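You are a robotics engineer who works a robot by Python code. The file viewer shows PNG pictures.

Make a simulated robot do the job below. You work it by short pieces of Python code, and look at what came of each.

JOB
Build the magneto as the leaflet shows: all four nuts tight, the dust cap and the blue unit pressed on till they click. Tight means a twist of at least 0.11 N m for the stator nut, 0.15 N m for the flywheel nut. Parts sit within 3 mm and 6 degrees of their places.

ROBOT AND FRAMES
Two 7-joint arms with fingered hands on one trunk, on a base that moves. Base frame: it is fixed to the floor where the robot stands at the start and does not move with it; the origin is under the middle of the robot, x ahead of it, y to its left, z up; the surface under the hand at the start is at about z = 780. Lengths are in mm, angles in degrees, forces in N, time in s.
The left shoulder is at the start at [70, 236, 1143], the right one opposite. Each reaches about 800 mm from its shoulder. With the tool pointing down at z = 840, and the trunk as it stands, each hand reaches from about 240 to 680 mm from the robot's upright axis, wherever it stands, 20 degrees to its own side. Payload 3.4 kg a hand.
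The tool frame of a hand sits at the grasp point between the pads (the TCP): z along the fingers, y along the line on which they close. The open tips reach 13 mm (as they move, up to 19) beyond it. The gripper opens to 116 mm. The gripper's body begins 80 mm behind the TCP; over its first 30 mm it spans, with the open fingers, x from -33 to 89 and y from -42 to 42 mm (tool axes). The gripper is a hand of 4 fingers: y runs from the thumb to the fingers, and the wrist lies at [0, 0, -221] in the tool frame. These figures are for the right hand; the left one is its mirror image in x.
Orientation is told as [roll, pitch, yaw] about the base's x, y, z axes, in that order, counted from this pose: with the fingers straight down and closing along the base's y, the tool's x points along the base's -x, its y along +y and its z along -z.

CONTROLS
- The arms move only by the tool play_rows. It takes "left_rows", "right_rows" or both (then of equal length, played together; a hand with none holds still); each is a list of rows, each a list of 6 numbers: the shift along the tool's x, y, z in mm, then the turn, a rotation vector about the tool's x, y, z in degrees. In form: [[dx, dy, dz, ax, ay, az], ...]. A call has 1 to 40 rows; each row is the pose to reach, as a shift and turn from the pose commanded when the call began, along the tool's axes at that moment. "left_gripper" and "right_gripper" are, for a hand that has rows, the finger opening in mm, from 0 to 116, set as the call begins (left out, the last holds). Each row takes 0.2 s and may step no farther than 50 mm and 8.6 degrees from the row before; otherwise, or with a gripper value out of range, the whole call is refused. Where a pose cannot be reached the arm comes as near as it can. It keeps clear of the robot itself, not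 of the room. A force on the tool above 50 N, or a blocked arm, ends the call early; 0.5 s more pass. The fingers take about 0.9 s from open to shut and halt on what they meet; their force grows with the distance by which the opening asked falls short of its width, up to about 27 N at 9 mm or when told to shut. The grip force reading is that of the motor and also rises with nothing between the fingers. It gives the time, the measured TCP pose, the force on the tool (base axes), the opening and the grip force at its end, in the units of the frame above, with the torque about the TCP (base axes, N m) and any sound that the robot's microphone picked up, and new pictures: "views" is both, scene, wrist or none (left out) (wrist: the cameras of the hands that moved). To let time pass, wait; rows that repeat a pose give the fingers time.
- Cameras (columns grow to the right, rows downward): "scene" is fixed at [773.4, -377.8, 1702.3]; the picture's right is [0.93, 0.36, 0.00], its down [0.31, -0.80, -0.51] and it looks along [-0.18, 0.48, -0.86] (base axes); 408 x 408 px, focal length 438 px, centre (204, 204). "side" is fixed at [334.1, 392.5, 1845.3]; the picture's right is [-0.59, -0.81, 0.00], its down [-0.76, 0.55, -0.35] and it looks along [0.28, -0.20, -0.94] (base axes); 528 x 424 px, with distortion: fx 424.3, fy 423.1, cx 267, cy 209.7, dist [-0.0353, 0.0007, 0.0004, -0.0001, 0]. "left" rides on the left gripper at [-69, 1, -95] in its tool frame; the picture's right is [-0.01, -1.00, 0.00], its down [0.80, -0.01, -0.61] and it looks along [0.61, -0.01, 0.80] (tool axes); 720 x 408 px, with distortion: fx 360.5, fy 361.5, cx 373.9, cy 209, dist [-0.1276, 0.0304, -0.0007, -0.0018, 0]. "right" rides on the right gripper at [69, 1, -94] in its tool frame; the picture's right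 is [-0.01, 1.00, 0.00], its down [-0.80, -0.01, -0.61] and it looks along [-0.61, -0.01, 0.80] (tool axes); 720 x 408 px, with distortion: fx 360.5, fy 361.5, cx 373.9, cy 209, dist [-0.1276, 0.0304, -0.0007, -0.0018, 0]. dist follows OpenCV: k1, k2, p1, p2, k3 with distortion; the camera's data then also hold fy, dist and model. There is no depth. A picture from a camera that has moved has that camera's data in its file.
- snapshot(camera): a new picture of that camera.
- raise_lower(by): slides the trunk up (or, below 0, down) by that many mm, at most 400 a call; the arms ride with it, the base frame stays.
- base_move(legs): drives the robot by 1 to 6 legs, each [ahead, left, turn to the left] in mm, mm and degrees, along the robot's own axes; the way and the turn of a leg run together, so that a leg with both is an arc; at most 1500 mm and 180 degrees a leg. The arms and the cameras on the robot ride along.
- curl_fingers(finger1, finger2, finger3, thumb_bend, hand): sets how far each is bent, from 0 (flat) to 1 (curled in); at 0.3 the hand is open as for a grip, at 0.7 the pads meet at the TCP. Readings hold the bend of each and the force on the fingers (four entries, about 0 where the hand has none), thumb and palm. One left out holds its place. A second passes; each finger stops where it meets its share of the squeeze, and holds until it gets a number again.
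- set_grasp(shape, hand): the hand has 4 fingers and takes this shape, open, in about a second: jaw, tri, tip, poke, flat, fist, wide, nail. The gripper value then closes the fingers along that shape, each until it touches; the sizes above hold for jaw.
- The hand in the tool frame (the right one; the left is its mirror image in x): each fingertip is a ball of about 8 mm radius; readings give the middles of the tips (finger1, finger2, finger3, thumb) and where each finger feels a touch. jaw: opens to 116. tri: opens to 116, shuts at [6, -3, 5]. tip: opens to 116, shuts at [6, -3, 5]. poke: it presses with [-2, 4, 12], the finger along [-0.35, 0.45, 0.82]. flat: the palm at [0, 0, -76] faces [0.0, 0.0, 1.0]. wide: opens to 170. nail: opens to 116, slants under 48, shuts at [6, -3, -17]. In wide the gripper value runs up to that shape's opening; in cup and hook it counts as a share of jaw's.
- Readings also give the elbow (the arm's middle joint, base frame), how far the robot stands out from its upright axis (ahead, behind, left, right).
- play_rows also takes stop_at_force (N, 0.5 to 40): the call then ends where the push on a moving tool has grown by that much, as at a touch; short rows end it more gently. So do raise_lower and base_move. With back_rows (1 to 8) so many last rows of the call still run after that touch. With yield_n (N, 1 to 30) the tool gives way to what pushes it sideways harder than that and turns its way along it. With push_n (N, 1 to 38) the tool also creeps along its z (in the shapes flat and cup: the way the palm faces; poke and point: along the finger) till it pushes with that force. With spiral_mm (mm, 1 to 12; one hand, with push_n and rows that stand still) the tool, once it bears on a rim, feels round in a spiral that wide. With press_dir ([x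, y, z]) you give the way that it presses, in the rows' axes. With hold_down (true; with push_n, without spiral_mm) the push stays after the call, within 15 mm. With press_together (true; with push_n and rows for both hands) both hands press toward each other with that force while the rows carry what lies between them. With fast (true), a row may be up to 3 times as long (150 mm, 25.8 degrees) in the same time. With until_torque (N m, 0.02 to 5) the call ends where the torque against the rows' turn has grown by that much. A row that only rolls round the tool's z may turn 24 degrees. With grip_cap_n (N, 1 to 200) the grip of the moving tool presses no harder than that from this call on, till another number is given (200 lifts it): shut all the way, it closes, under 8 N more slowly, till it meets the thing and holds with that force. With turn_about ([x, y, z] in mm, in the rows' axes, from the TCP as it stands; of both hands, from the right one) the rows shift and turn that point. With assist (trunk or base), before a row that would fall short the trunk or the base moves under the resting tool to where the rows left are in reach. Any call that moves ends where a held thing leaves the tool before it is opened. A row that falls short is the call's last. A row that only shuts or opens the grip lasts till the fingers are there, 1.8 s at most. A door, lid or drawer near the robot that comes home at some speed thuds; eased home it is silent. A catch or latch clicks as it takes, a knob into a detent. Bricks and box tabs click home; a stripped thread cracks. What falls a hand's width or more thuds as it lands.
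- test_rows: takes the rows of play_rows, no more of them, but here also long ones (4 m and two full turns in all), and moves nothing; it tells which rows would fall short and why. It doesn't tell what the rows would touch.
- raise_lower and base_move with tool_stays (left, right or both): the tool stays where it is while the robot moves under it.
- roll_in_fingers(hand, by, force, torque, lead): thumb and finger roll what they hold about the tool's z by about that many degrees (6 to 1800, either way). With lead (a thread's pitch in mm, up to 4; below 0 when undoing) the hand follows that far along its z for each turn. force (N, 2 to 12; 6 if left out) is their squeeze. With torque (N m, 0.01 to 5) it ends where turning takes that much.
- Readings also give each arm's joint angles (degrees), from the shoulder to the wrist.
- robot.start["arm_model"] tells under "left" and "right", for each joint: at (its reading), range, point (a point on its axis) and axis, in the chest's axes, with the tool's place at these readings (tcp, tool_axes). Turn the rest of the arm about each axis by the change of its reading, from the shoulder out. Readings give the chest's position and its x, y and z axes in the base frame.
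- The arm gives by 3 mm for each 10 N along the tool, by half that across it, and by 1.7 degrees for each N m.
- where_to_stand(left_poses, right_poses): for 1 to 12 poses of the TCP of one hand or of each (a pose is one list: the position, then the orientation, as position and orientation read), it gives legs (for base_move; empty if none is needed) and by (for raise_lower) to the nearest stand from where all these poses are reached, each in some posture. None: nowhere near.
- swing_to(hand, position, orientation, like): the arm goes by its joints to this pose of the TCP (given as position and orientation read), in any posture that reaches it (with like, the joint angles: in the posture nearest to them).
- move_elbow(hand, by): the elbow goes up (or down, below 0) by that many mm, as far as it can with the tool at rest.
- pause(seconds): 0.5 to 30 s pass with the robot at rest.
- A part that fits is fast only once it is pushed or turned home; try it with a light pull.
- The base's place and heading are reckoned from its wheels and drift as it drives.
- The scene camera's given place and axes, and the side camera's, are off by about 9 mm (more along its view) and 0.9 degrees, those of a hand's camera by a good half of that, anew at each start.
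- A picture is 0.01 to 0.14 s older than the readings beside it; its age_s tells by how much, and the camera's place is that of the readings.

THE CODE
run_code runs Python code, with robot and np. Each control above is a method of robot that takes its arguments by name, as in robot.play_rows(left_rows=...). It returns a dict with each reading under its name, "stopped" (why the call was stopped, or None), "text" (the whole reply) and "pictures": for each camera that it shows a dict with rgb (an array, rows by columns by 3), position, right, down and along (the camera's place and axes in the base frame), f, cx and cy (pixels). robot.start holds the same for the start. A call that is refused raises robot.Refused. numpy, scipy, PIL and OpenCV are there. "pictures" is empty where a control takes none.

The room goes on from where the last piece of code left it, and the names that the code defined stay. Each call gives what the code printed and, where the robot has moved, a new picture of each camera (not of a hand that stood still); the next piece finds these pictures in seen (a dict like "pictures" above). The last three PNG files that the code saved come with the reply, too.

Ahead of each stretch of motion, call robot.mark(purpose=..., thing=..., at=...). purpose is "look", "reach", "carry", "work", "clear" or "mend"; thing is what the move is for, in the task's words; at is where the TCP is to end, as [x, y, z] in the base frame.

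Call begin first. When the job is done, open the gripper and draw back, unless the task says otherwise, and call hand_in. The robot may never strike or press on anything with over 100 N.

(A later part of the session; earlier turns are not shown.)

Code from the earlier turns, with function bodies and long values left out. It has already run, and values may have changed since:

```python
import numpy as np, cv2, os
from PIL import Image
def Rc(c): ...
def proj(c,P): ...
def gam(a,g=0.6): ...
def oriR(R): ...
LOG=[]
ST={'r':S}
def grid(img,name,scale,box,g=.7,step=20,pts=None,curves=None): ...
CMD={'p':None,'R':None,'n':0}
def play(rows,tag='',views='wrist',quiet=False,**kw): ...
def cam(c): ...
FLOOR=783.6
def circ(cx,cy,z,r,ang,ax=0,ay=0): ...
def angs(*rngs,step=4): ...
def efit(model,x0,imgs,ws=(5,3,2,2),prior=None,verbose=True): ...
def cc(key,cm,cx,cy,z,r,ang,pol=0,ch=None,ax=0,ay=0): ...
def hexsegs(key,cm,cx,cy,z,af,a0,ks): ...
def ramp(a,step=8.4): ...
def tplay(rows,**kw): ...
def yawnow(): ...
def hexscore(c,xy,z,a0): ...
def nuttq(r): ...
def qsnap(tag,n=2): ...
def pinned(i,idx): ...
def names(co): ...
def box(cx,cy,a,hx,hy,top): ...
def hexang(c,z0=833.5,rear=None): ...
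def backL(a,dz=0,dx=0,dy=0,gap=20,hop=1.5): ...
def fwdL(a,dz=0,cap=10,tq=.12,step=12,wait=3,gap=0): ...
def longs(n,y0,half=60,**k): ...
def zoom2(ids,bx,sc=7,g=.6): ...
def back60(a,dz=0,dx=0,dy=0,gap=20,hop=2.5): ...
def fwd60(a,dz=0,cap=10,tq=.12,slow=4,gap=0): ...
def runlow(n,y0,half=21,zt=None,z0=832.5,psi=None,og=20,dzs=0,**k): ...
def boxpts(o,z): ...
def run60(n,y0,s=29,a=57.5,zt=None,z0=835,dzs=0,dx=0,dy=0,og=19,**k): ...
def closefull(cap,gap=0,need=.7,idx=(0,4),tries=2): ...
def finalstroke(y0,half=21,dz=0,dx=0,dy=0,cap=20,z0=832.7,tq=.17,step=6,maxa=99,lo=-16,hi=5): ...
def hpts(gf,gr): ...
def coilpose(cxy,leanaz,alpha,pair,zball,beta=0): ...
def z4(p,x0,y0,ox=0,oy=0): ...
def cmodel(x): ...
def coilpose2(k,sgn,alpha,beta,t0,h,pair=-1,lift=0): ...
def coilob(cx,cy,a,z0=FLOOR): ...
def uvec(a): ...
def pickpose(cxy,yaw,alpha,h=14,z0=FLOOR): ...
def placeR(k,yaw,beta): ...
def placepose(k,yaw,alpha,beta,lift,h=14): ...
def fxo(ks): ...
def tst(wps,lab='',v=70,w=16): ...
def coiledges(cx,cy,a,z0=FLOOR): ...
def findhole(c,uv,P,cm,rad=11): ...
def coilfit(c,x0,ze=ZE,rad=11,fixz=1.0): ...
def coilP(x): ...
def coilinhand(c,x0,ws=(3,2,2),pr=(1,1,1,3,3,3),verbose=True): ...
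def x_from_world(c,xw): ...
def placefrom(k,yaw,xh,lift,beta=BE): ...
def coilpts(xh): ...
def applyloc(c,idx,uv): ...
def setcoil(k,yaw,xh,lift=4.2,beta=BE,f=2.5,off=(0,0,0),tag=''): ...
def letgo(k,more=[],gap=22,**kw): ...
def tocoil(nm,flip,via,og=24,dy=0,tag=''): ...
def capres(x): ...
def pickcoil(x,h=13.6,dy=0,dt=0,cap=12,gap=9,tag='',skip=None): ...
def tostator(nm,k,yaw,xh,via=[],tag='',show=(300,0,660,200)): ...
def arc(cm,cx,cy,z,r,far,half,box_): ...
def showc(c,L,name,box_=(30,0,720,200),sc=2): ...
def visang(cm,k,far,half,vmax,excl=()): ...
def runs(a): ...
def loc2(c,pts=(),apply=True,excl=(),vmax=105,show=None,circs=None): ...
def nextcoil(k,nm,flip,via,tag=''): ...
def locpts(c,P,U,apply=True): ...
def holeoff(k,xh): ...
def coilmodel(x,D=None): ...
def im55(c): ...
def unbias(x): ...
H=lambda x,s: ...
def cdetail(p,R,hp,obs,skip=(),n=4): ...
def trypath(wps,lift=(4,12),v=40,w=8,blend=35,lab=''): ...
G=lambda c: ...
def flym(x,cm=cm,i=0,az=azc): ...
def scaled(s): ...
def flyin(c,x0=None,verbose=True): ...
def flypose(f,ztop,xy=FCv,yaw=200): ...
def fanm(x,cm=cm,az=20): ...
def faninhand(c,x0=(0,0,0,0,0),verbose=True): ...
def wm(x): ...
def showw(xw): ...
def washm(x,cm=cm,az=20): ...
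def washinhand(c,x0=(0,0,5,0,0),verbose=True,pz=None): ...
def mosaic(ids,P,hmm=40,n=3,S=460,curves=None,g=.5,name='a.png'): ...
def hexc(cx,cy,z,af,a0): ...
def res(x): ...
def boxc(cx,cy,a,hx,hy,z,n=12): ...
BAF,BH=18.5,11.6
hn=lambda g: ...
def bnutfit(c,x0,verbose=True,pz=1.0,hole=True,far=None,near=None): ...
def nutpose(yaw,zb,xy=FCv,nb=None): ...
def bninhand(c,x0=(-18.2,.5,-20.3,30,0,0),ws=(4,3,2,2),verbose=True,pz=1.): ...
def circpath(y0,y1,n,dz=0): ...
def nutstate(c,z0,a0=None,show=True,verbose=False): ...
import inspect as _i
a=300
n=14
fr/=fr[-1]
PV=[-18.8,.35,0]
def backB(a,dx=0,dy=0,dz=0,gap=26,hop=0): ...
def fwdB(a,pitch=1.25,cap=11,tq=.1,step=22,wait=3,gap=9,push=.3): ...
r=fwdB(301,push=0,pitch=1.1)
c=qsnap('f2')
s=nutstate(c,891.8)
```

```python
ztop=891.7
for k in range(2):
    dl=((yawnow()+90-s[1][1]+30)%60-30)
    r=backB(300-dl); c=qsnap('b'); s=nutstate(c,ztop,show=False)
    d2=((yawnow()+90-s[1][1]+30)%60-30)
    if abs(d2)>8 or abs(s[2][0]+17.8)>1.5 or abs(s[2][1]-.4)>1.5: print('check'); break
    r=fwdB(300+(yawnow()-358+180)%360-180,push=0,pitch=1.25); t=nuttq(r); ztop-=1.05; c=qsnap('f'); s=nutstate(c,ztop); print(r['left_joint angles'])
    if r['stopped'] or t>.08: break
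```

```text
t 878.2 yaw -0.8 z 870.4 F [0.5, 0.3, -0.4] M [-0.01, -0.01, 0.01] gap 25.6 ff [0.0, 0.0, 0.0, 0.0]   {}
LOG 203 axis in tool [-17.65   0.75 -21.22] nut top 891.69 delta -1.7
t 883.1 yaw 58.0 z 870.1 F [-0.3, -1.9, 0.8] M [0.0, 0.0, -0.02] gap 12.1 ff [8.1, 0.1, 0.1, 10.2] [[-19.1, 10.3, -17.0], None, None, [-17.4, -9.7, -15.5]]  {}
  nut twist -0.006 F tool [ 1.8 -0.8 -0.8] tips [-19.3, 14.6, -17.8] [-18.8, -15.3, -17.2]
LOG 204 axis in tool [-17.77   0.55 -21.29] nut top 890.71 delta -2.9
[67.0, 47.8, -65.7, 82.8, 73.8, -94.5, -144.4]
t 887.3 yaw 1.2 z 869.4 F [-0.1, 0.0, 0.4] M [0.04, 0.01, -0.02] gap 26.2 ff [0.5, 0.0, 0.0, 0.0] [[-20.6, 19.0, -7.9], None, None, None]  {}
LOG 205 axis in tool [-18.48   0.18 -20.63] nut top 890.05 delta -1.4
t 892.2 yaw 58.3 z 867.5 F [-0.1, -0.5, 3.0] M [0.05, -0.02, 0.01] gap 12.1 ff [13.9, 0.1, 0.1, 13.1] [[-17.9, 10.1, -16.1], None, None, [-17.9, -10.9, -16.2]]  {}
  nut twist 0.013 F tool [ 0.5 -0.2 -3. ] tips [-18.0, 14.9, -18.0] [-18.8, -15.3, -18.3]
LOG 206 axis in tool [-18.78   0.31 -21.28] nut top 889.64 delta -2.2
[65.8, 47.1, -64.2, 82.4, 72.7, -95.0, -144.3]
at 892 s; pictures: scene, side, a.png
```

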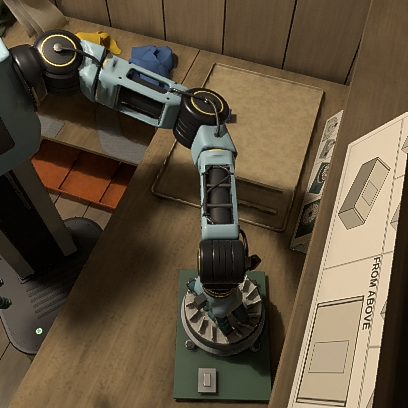

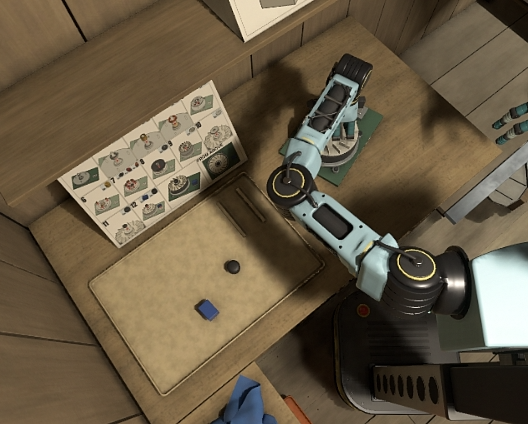

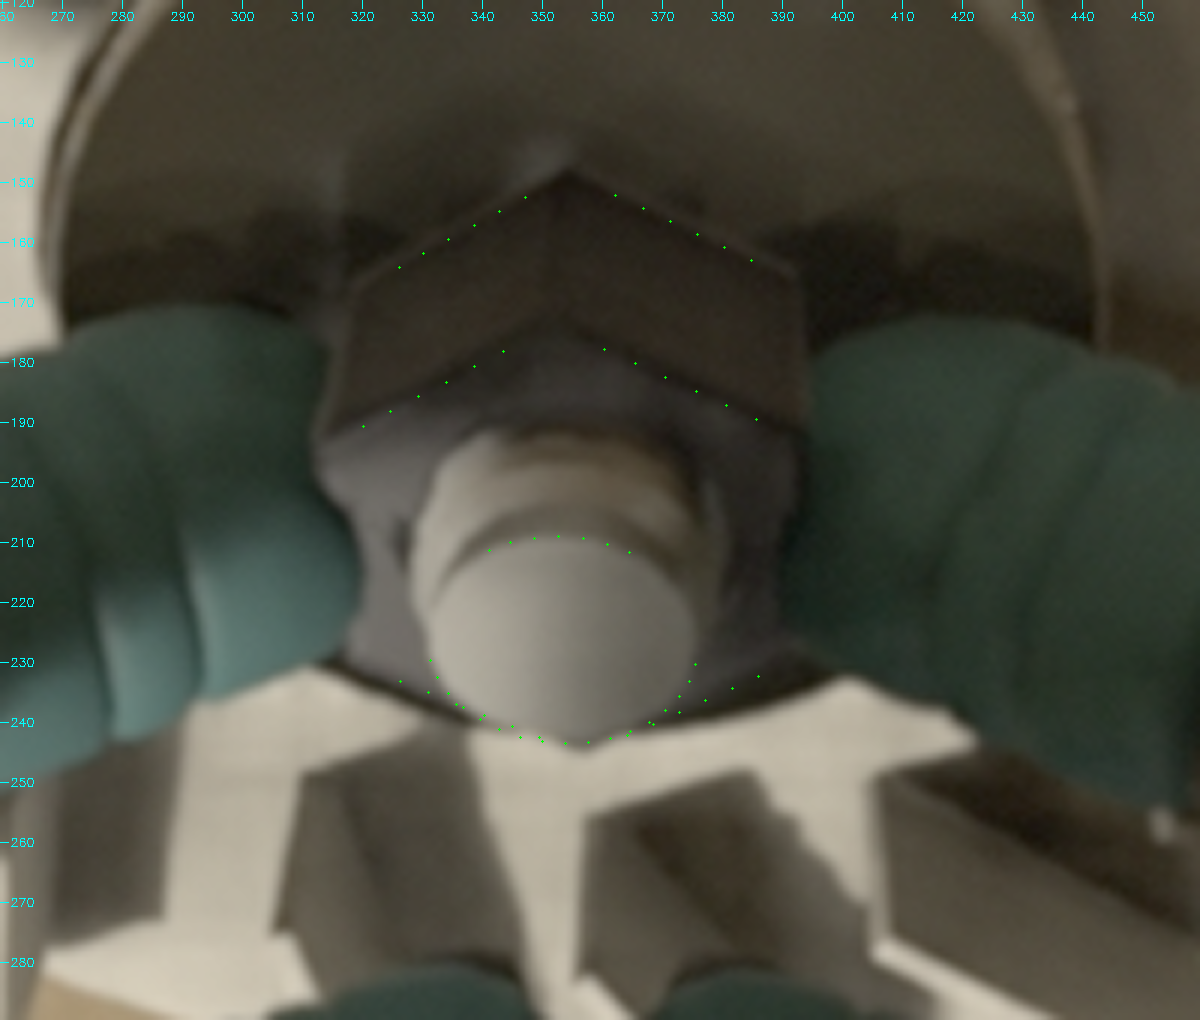

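```python
dl=((yawnow()+90-s[1][1]+30)%60-30); print(CMD['p'],dl)
r=backB(300-dl,dz=-(869.9-CMD['p'][2]),hop=1.6); c=qsnap('b'); s=nutstate(c,889.6)
d2=((yawnow()+90-s[1][1]+30)%60-30)
if abs(d2)<8:
    r=fwdB(300+(yawnow()-358+180)%360-180,push=0,pitch=1.0,step=14,tq=.09,cap=14,gap=7); t=nuttq(r); c=qsnap('f'); s=nutstate(c,888.8); print(r['left_joint angles'])
```

```text
[ 707.91 -108.75  868.41] -2.225687223508345
t 895.7 yaw 0.5 z 869.5 F [-0.3, 0.1, 0.2] M [-0.02, 0.0, 0.0] gap 26.3 ff [0.1, 0.0, 0.1, 0.0]   {}
LOG 207 axis in tool [-18.03   0.16 -19.7 ] nut top 889.56 delta -0.8
t 902.1 yaw 58.1 z 869.6 F [3.2, 0.9, 2.2] M [0.01, 0.04, -0.02] gap 10.6 ff [13.3, 0.0, 0.0, 18.2] [[-19.0, 10.8, -15.8], None, None, [-17.9, -8.6, -14.5]]  {}
  nut twist 0.023 F tool [-2.5 -2.2 -2.2] tips [-18.5, 16.3, -18.3] [-19.1, -13.5, -17.0]
LOG 208 axis in tool [-18.31   1.48 -19.53] nut top 888.56 delta -2.2
[66.6, 47.3, -65.2, 82.2, 73.4, -94.7, -144.7]
at 902 s; pictures: scene, side, a.png
```

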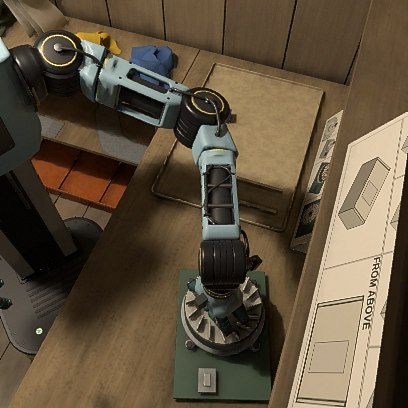

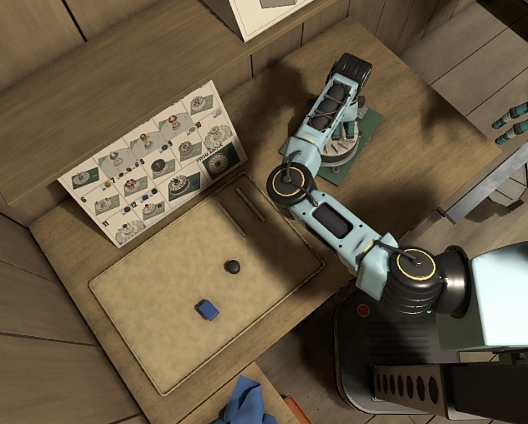

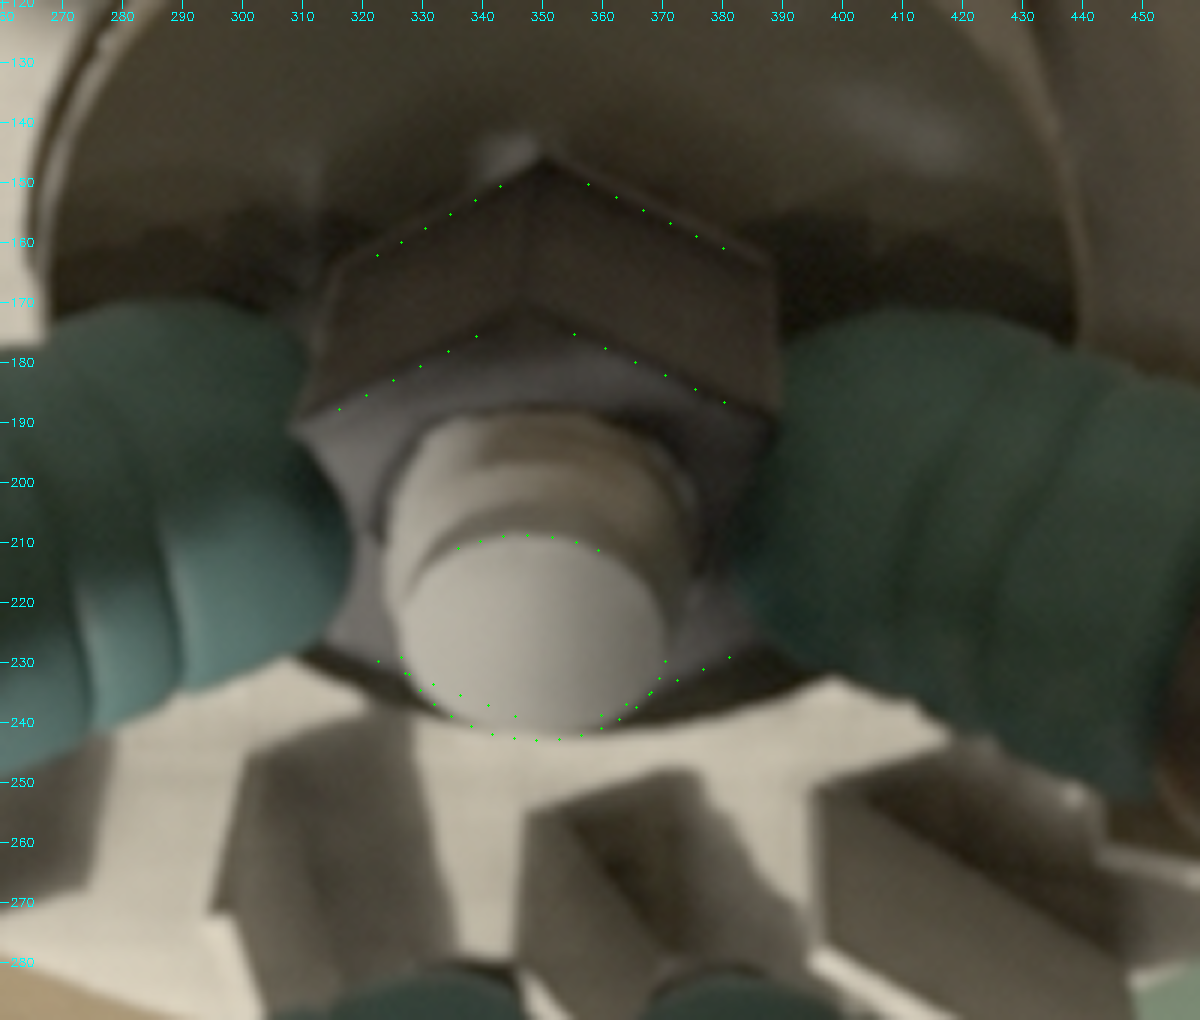

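```python
dl=((yawnow()+90-s[1][1]+30)%60-30); print(CMD['p'],dl)
r=backB(240-dl,dz=-(870.0-CMD['p'][2]),hop=1.6,dx=0,dy=.4); c=qsnap('b'); s=nutstate(c,888.6)
d2=((yawnow()+90-s[1][1]+30)%60-30); print(d2,s[2])
```

```text
[ 707.91 -108.75  869.06] -2.192339542804177
t 905.1 yaw -59.6 z 871.5 F [0.7, -0.2, -0.2] M [-0.01, 0.0, 0.03] gap 26.0 ff [0.1, 0.0, 0.1, 0.0]   {}
LOG 209 axis in tool [-18.56   0.89 -18.57] nut top 888.53 delta 1.6
1.6471488831421084 [-18.56   0.89 -18.57]
at 905 s; pictures: scene, left, side, a.png
```

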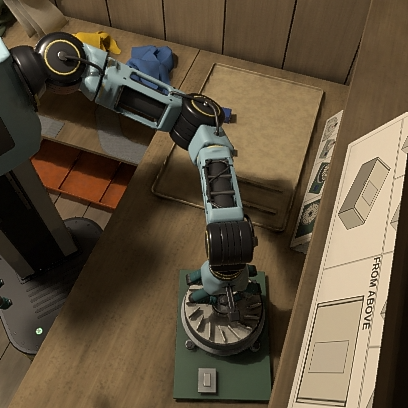

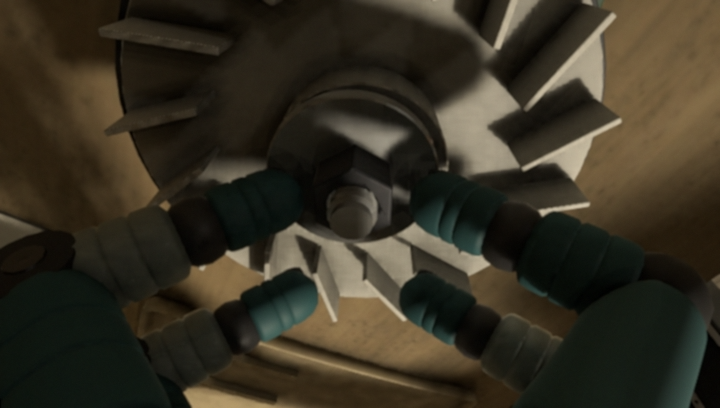

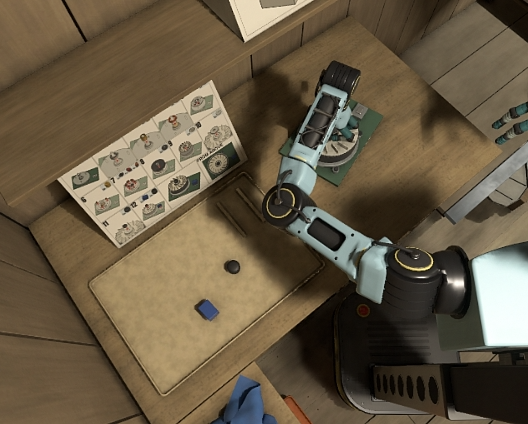

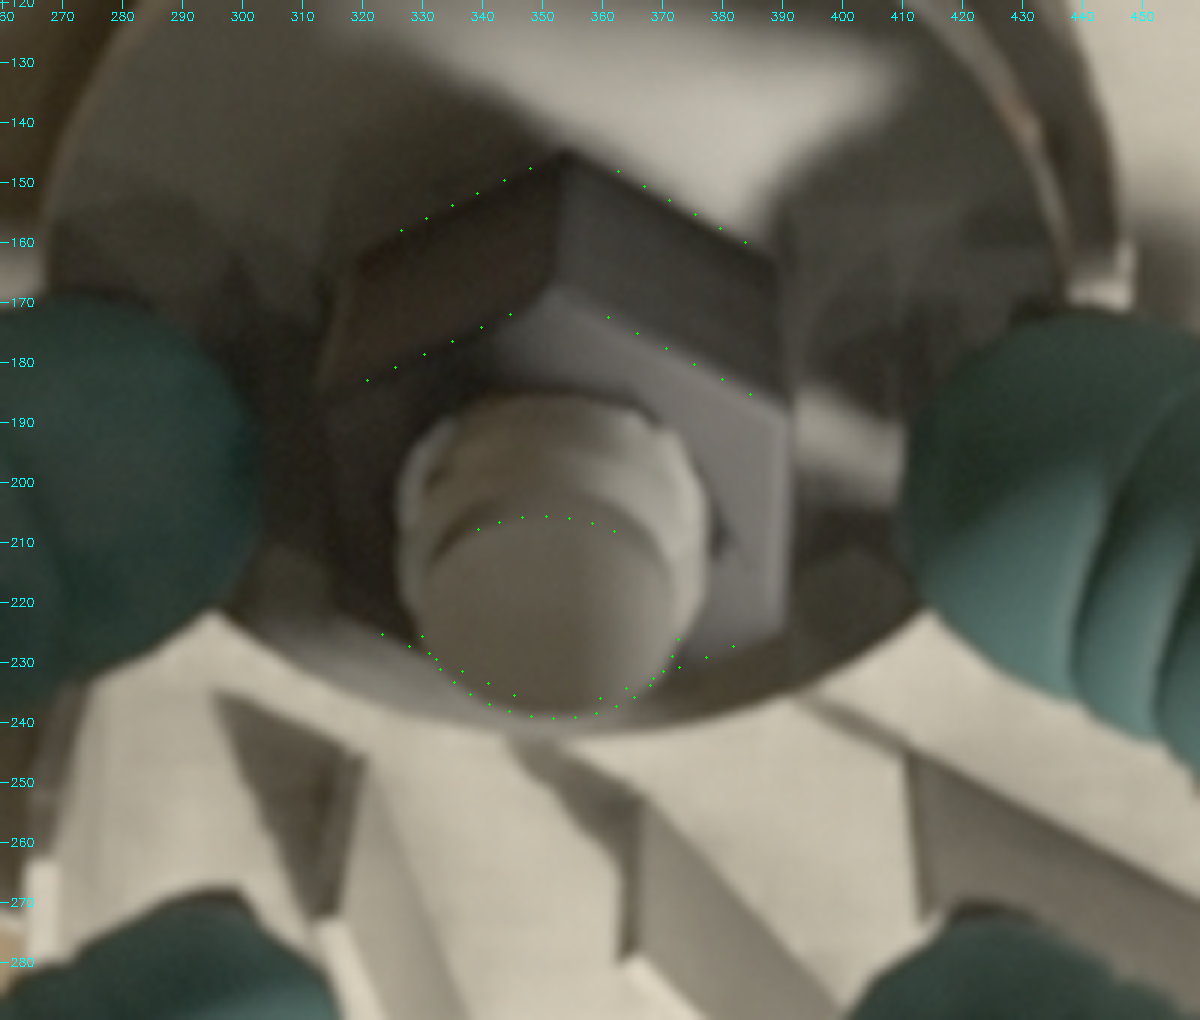

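```python
a=230; n=22; fr=np.cumsum(np.r_[.4,np.ones(n-2),.6]); fr/=fr[-1]
rows=[[0,.45,.6,0,0,0],[0,.45,1.1,0,0,0],[0,.45,1.3,0,0,0]]+[[0,.45,1.3+.2*t,0,0,a*t] for t in fr]
r=tplay(rows,left_gripper=6,grip_cap_n=16,until_torque=.1,fast=True); t=nuttq(r); c=qsnap('f'); s=nutstate(c,888.1); print(r['left_joint angles'])
```

```text
t 908.4 yaw -148.8 z 868.8 F [-0.3, 1.0, 0.4] M [0.0, 0.01, -0.04] gap 7.9 ff [9.2, 0.0, 0.0, 10.6] [[-21.5, 10.8, -13.5], None, None, [-16.1, -9.5, -11.7]] stopped in row 14 (left hand): the torque grew by the amount asked; the commanded pose is now the measured one {}
  nut twist -0.021 F tool [ 0.3 -1.  -0.4] tips [-19.5, 12.8, -18.0] [-19.6, -12.1, -18.5]
LOG 210 axis in tool [-19.1    1.15 -17.73] nut top 887.1 delta -4.5
[59.9, 47.0, -53.2, 78.5, 67.7, -98.6, 0.9]
at 908 s; pictures: scene, left, side, a.png
```

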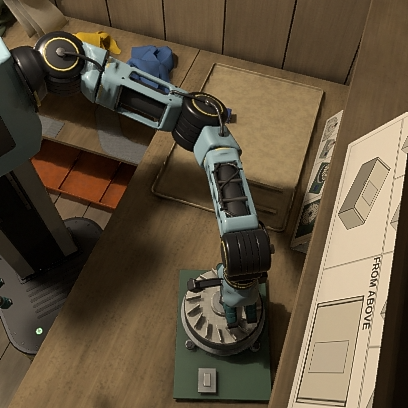

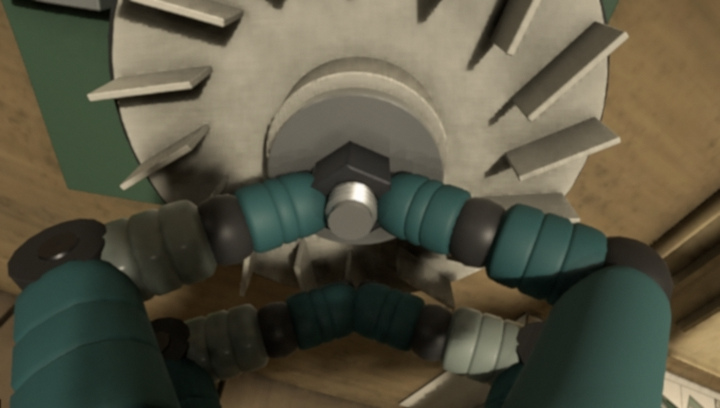

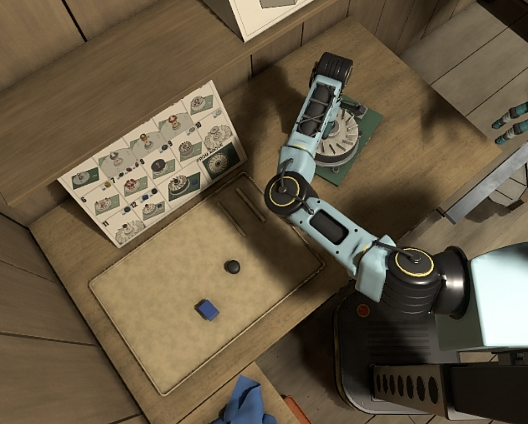

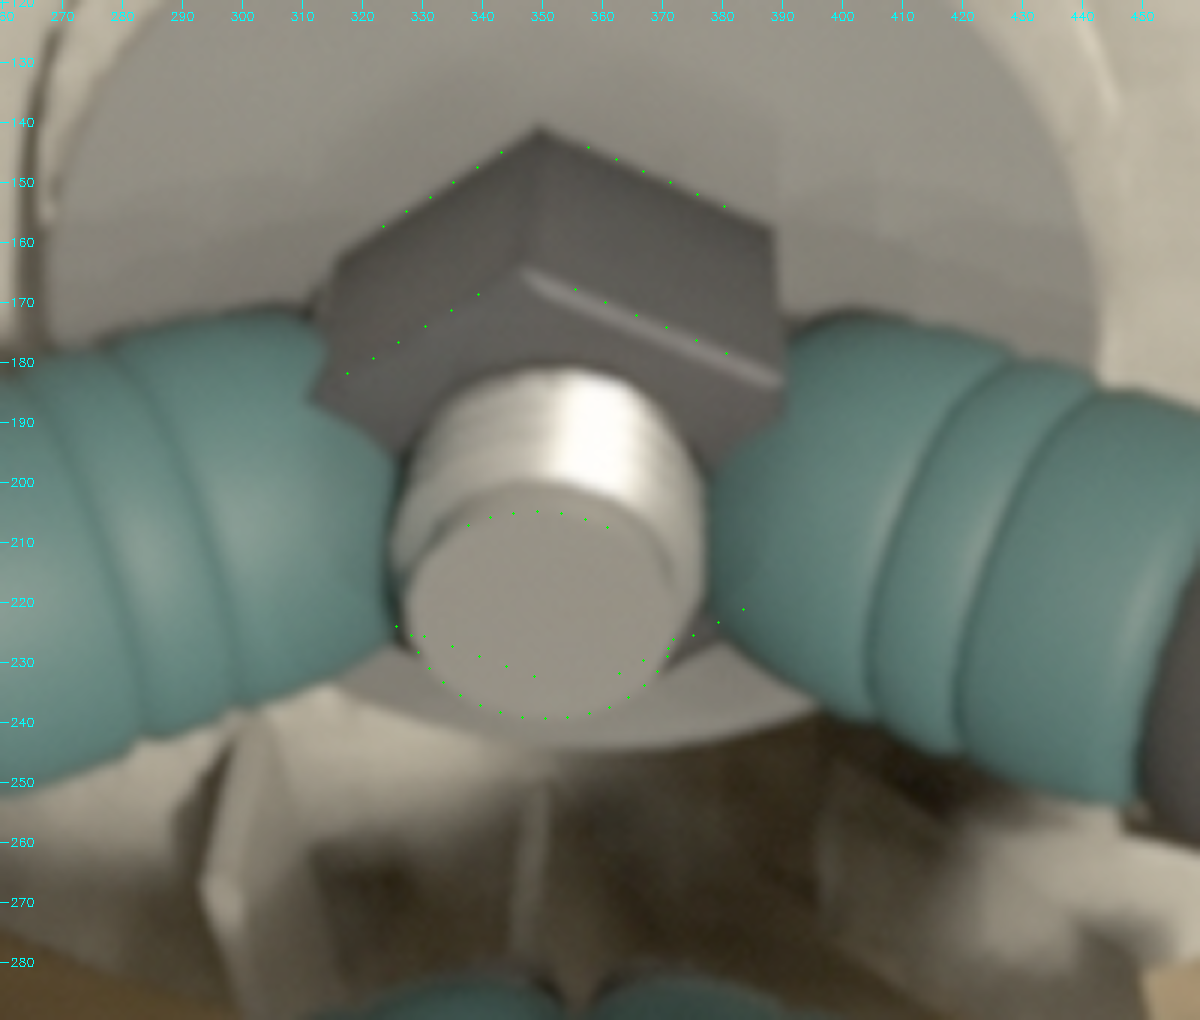

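```python
print(ST['r']['text'][:1500])
zoom2([208,209,210],(295,125,415,255),sc=4,g=.55)
```

```text
clock: 908.4
left_position: [733.6, -83.5, 868.8]
left_orientation: [0.0, -0.4, -148.8]
left_ft_force: [-0.3, 1.0, 0.4]
left_moment: [0.0, 0.01, -0.04]
left_finger_gap: 7.9
left_grasp_force: 12.7
left_shape: nail
left_bend: [0.72, 0.78, 0.78, 0.48]
left_finger forces: [9.2, 0.0, 0.0, 0.0, 10.6, 0.0]
left_fingertips: [[-19.5, 12.8, -18.0], [18.9, 5.7, -22.0], [20.0, -3.7, -22.6], [-19.6, -12.1, -18.5]]
left_touch: [[-21.5, 10.8, -13.5], -, -, [-16.1, -9.5, -11.7]]
left_joint angles: [59.9, 47.0, -53.2, 78.5, 67.7, -98.6, 0.9]
left_elbow: [559.1, 169.3, 1058.3]
right_position: [377.4, -325.2, 1075.8]
right_orientation: [-0.2, 0.1, -36.6]
right_ft_force: [-0.1, 0.1, 0.0]
right_moment: [-0.01, -0.01, 0.02]
right_finger_gap: 116.1
right_grasp_force: 0.1
right_shape: jaw
right_bend: [0.3, 0.3, 0.3, 0.3]
right_finger forces: [0.0, 0.0, 0.0, 0.0, 0.0, 0.0]
right_fingertips: [[18.4, 66.5, 4.9], [-19.6, 66.8, 4.1], [-18.6, -66.0, 4.9], [20.0, -66.3, 5.3]]
right_joint angles: [91.8, 28.7, -64.1, 105.6, 99.4, -115.2, -10.6]
right_elbow: [155.9, -489.9, 1165.4]
left joints allow a turn about the tool's z of: [170.0, -180.0]
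trunk travel left (down, up): [-651.0, 289.0]
robot x, y, heading: [101.3, -21.7, -36.6]
stands out: [616.0, 263.0, 495.0, 412.0]
chest position: [105.3, -20.4, 1143.4]
chest axes: [[0.8036, -0.5951, -0.0029], [0.5951, 0.8036, -0.0013], [0.0031, -0.0007, 1.0]]
stopped in row 14 (left hand): the torque grew by the amount asked; the commanded pose is now the measured one
at 908 s; pictures: a.png
```

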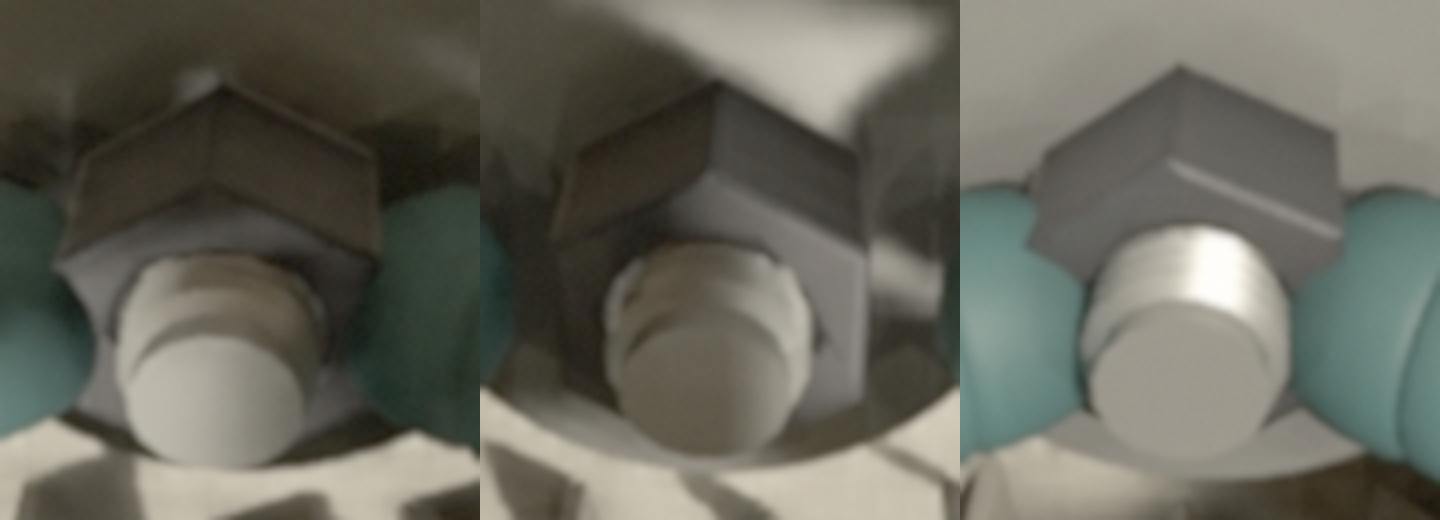

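```python
r=tplay([[0,0,-.8,0,0,0],[-.4,.3,-.8,0,0,-3],[-.7,.5,-.3,0,0,-6.5]],left_gripper=24); c=qsnap('b'); s=nutstate(c,887.8); print(CMD['p'])
```

```text
t 910.1 yaw -142.3 z 869.3 F [-0.5, 0.1, 1.1] M [-0.05, 0.0, 0.06] gap 24.2 ff [1.2, 0.0, 0.1, 0.1] [[-19.0, 18.0, -8.5], None, None, None]  {}
LOG 211 axis in tool [-18.97   0.51 -19.53] nut top 889.21 delta 1.6
[731.71 -81.33 869.63]
at 910 s; pictures: scene, left, side, a.png
```

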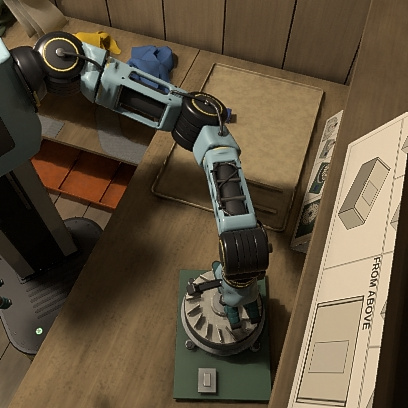

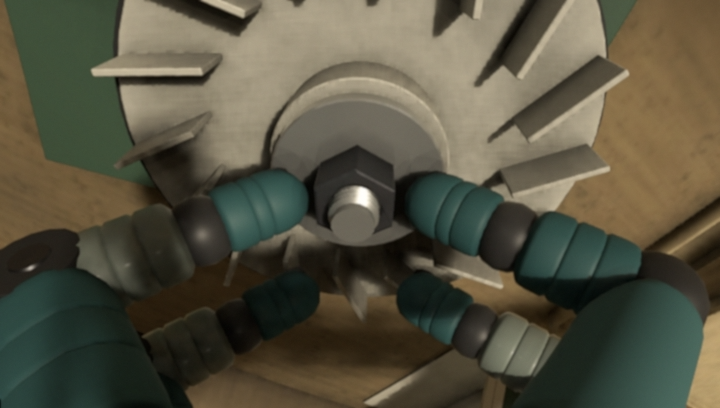

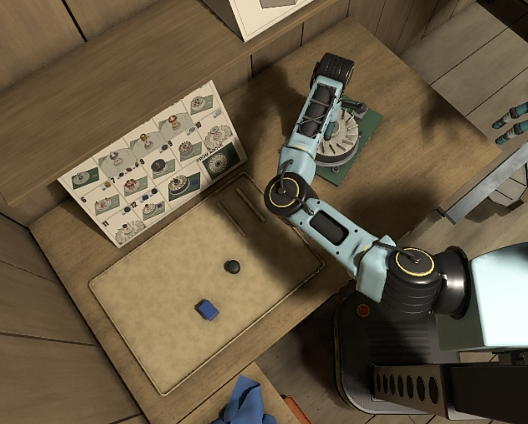

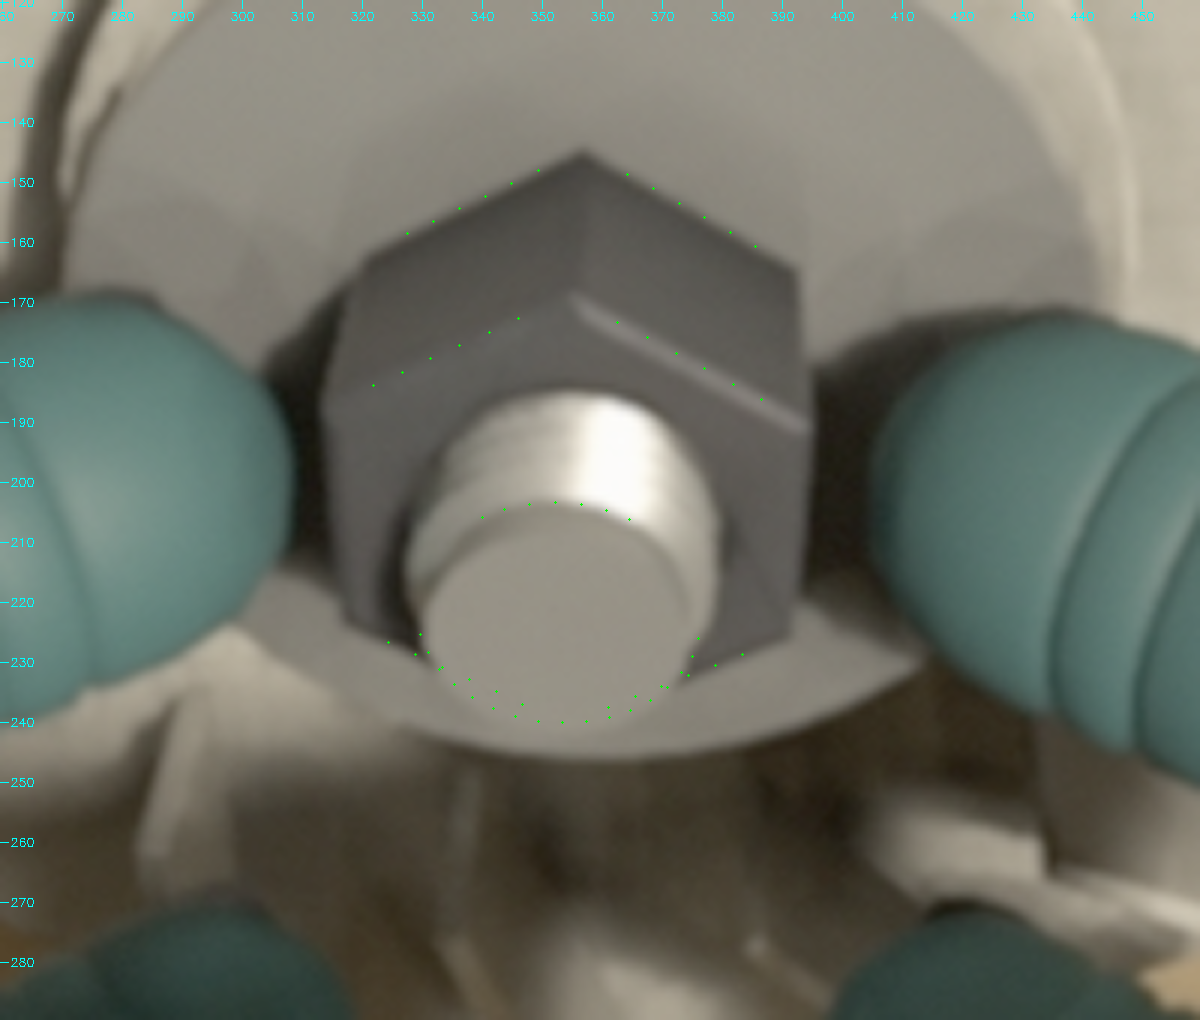

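```python
r=tplay([[0,.3,.9,0,0,0],[0,.3,1.6,0,0,0]])
r=play([[0]*6]*5,push_n=5,left_gripper=0,grip_cap_n=22,tag='grip fly nut'); nuttq(r)
c=qsnap('g'); s=nutstate(c,888)
```

```text
t 910.5 yaw -142.3 z 868.8 F [0.1, 0.4, 4.3] M [-0.12, 0.02, 0.02] gap 24.2 ff [2.5, 0.0, 0.0, 0.0] [[-18.9, 17.7, -8.8], None, None, None]  {}
rows 5 innov [ 0.04 -0.42 -0.78] [ 0.   -0.18 -0.13]
t 912.4 stopped: None
  pos [731.9, -82.7, 867.4] [0.1, 0.0, -142.4] est [731.93 -82.   867.25] [   0.09    0.   -142.43]
  F [1.2, -0.8, 3.4] M [-0.04, 0.07, -0.07] gap 8.3 grip 21.9 ff [17.9, 0.0, 0.0, 0.0, 16.4, 0.0]
  tips [[-18.5, 12.4, -20.0], [19.7, 4.1, -20.0], [19.5, -4.0, -19.1], [-19.0, -13.4, -19.5]] bend [0.73, 0.78, 0.78, 0.48]
  q [59.0, 47.2, -52.5, 79.3, 67.0, -98.6, 7.6] elbow [553.6, 168.5, 1053.4] chest z 1144.2
  * left_mean force [0.34, -0.41, 3.7]
  * left_touch [[-15.0, 8.7, -12.6], None, None, [-20.4, -9.8, -14.5]]
  * right_mean force [-0.17, -0.33, 0.21]
  nut twist -0.08 F tool [ 0.   0.5 -3.7] tips [-18.5, 12.4, -20.0] [-19.0, -13.4, -19.5]
LOG 212 axis in tool [-18.32  -0.9  -21.29] nut top 888.54 delta -0.6
at 912 s; pictures: scene, left, side, a.png
```

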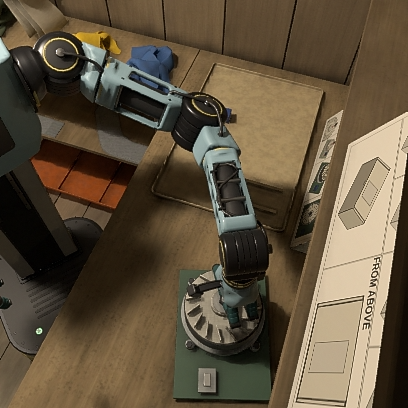

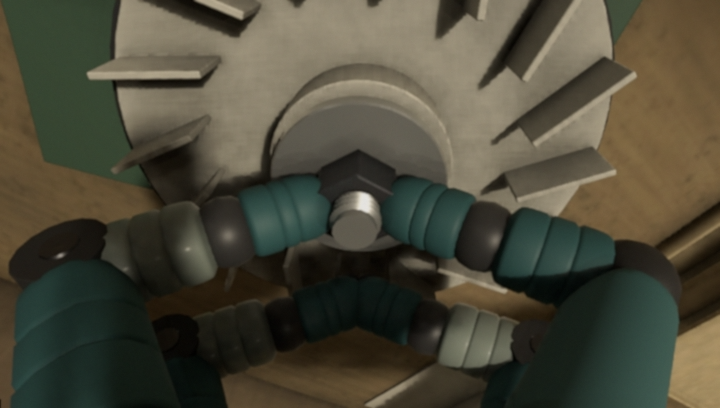

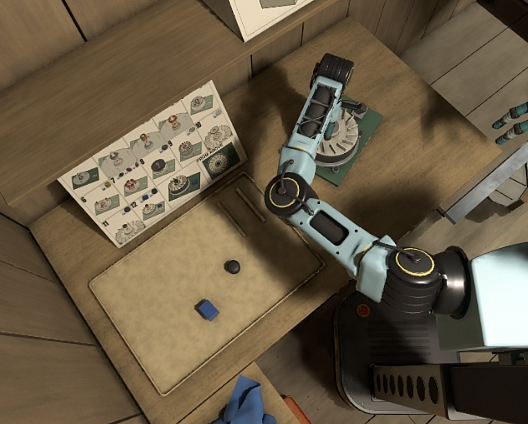

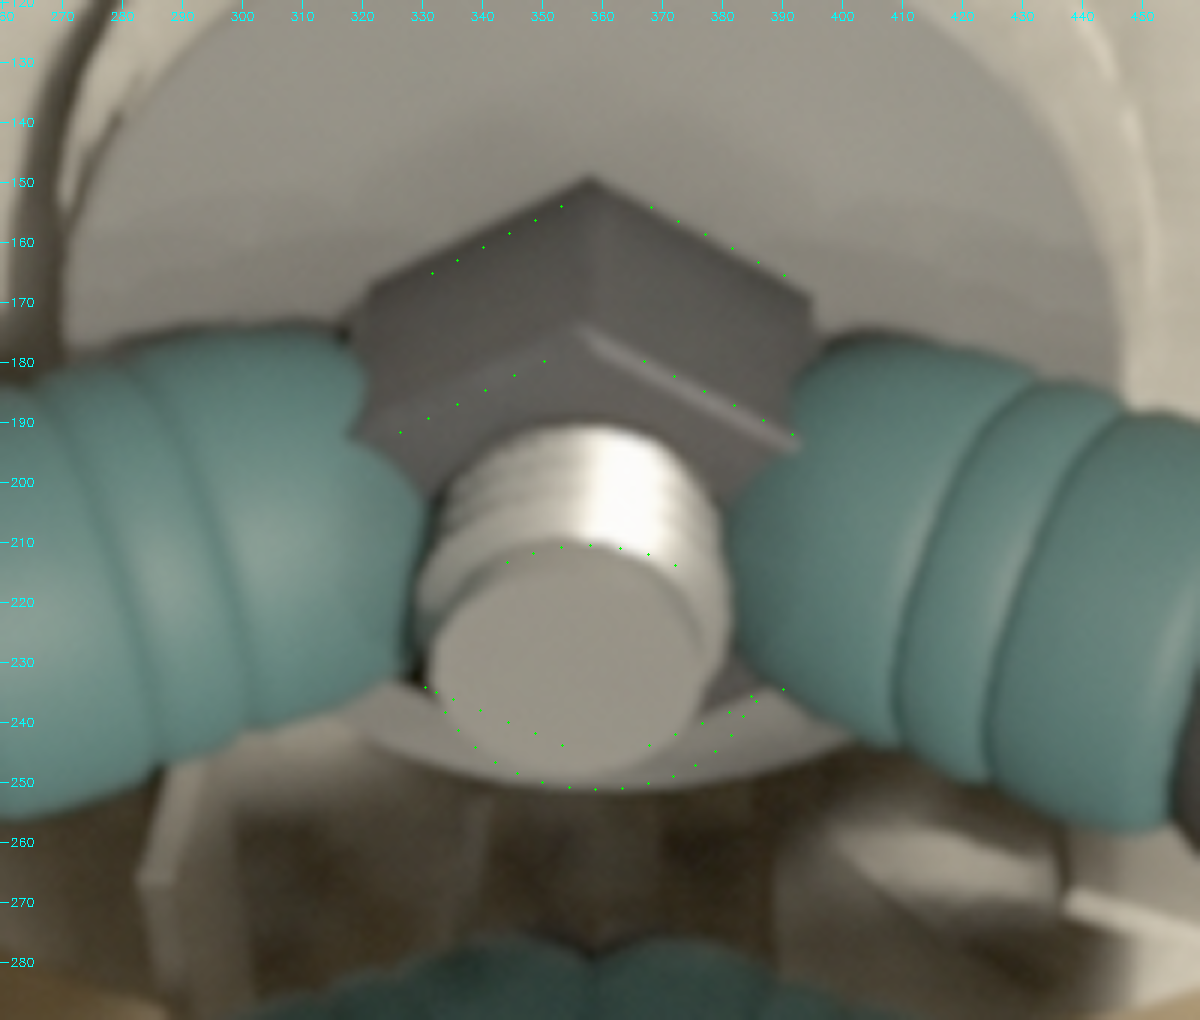

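```python
def twist(a,step=2.5,tq=.3,hold=3):
    rows=[[0,0,0,0,0,t] for t in ramp(a,step)]; rows+=[rows[-1]]*hold
    r=tplay(rows,until_torque=tq); nuttq(r); c=qsnap('tw'); return r,c
def hexyaw(c,a0,z=888.0):
    cm=cam(c); yw=oriR(c['Re'])[2]%360; az=(yw+180)%360; P0=c['pe']+c['Re']@np.array([-18.6,0,0])
    near=[k for k in range(6) if np.cos(np.radians(a0+60*k-az))<-.55]
    x,cu=efit(lambda x:hexsegs(0,cm,x[0],x[1],z-BH,BAF,x[2],near),[P0[0],P0[1],a0],{0:c['rgb']},ws=(5,3,2),verbose=False)
    grid(c['rgb'],'a.png',6,(260,120,460,290),curves=cu,g=.6,step=10); print('nut angle',round(x[2],1),'hand',round(yw+90,1)); return x[2]
psi=hexyaw(LOG[-1],yawnow()+90-2)
r,c=twist(18,tq=.33); psi=hexyaw(c,psi-8)
```

```text
nut angle 306.8 hand 307.6
t 916.3 yaw -159.9 z 868.2 F [0.8, 1.6, 7.0] M [-0.03, 0.08, 0.28] gap 7.7 ff [18.2, 0.0, 0.0, 19.5] [[-23.4, 10.3, -12.7], None, None, [-13.7, -9.5, -12.0]]  {}
  nut twist 0.302 F tool [ 1.  -1.2 -7. ] tips [-19.6, 11.5, -19.6] [-19.0, -13.4, -19.5]
nut angle 293.0 hand 289.6
at 916 s; pictures: scene, left, side, a.png
```

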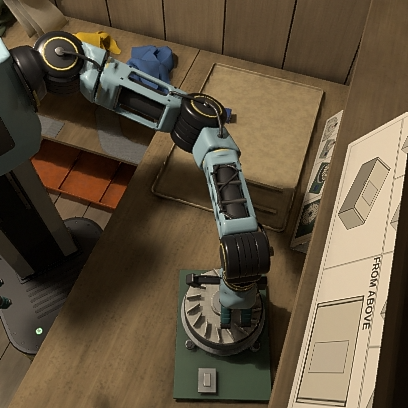

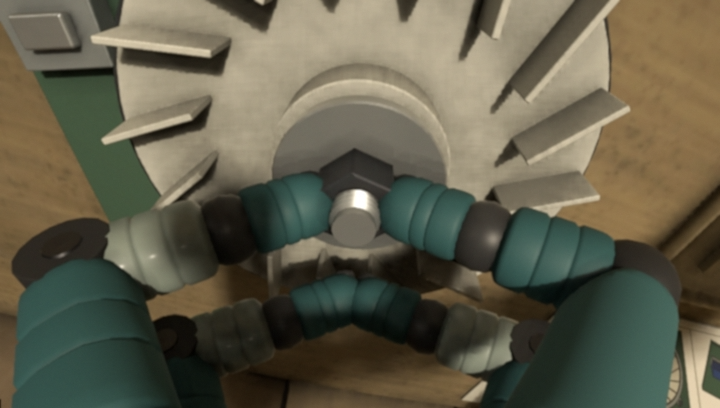

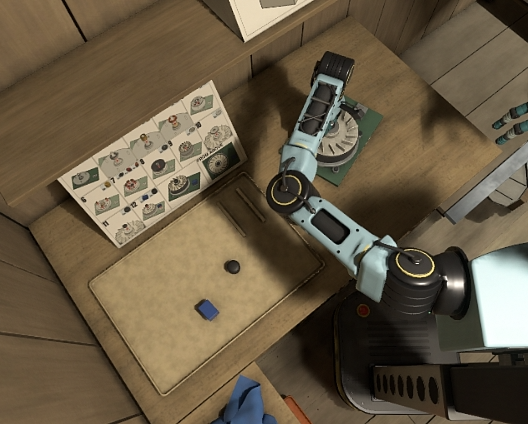

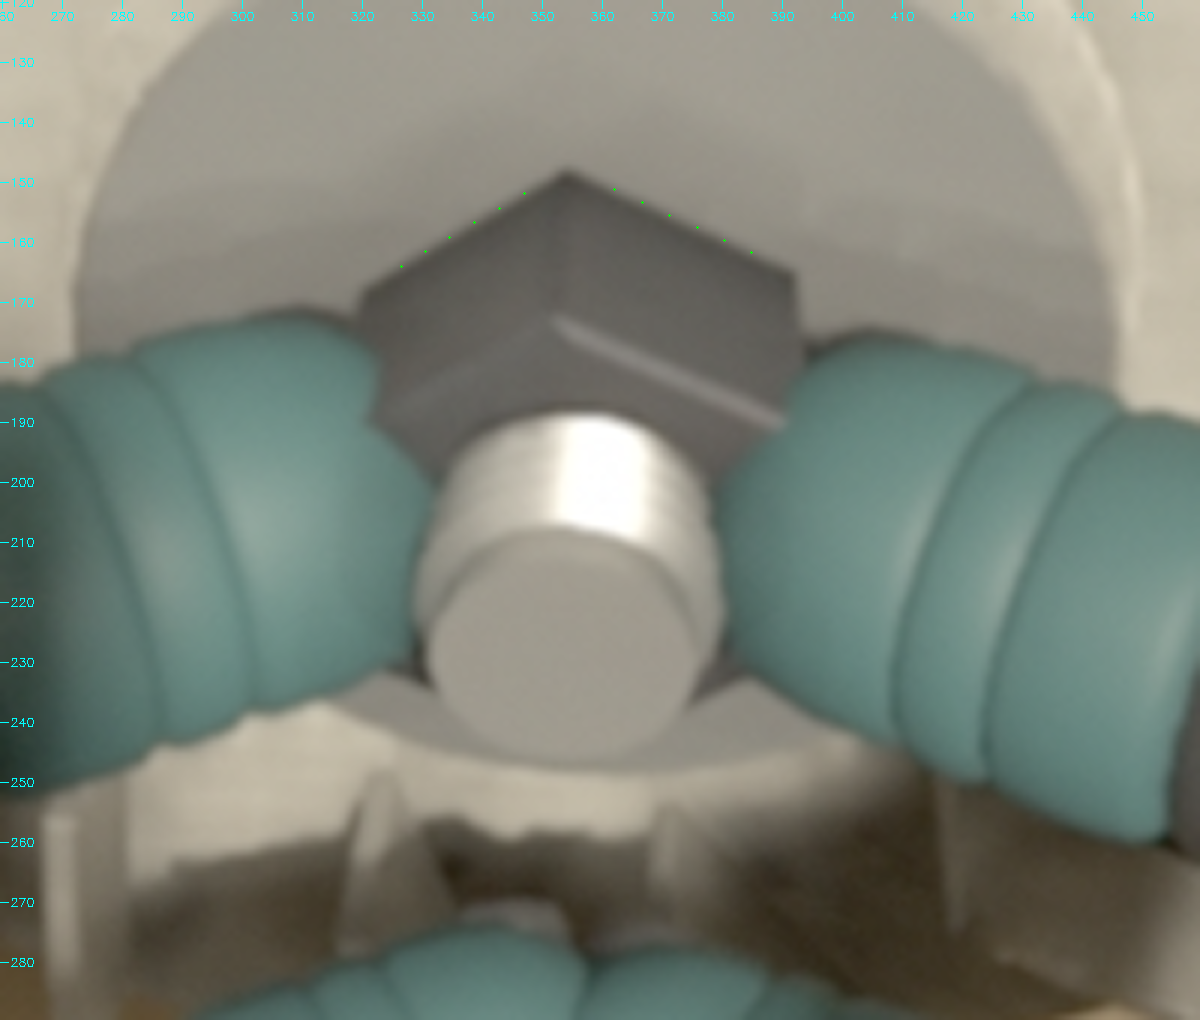

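```python
CP=np.array([576.2,323.5]); C_=np.r_[CP,794]; vis=[]
for i,c_ in enumerate(LOG):
    if 'pe' not in c_: continue
    cm_=cam(c_); q=(C_-cm_['position'])@Rc(cm_)
    if q[2]>30 and abs(q[0]/q[2])<1.2 and abs(q[1]/q[2])<.7:
        u=proj(cm_,C_)[0]
        if 20<u[0]<700 and 10<u[1]<400: vis.append(i)
print(vis)
mosaic([194,195,167,66,67,148,162,163,39],C_,hmm=27,curves=lambda i,cm_:[proj(cm_,circ(*CP,z,16.9,angs((0,350),step=10))) for z in (FLOOR,802)])
```

```text
[6, 14, 19, 20, 21, 22, 23, 24, 32, 33, 34, 39, 40, 41, 45, 49, 56, 108, 109, 148, 149, 166, 167, 168, 169, 170, 171, 194, 195, 196, 197]
Traceback (most recent call last):
  File "code268", line 9, in <module>
    mosaic([194,195,167,66,67,148,162,163,39],C_,hmm=27,curves=lambda i,cm_:[proj(cm_,circ(*CP,z,16.9,angs((0,350),step=10))) for z in (FLOOR,802)])
    ~~~~~~^^^^^^^^^^^^^^^^^^^^^^^^^^^^^^^^^^^^^^^^^^^^^^^^^^^^^^^^^^^^^^^^^^^^^^^^^^^^^^^^^^^^^^^^^^^^^^^^^^^^^^^^^^^^^^^^^^^^^^^^^^^^^^^^^^^^^^^^^^
  File "code245", line 12, in mosaic
    a=np.ascontiguousarray(cv2.resize(gam(im[y0-h:y0+h,x0-h:x0+h],g),(S,S),interpolation=cv2.INTER_CUBIC)); s=S/2/h; cv2.putText(a,'%d (%d,%d) s=%.2f'%(i,x0-h-300,y0-h-300,s),(5,20),0,.55,(0,255,255),1)
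                           ~~~~~~~~~~^^^^^^^^^^^^^^^^^^^^^^^^^^^^^^^^^^^^^^^^^^^^^^^^^^^^^^^^^^^^^^^^^^^^
cv2.error: OpenCV(4.12.0) /io/opencv/modules/imgproc/src/resize.cpp:4208: error: (-215:Assertion failed) !ssize.empty() in function 'resize'
at 916 s; pictures: none, as the robot has not moved
```

```python
mosaic([194,195,167,19,39,148,22,108,32],C_,hmm=27,curves=lambda i,cm_:[proj(cm_,circ(*CP,z,16.9,angs((0,350),step=10))) for z in (FLOOR,802)])
for i,bx,nm in ((178,(0,230,200,408),'b.png'),(184,(230,320,520,408),'c.png')):
    a=gam(np.clip(LOG[i]['rgb'],0,255),.7)[bx[1]:bx[3],bx[0]:bx[2]][::-1,::-1]; Image.fromarray(cv2.resize(np.ascontiguousarray(a),None,fx=4,fy=4,interpolation=cv2.INTER_CUBIC)).save(nm)
```

```text
at 916 s; pictures: a.png, b.png, c.png
```

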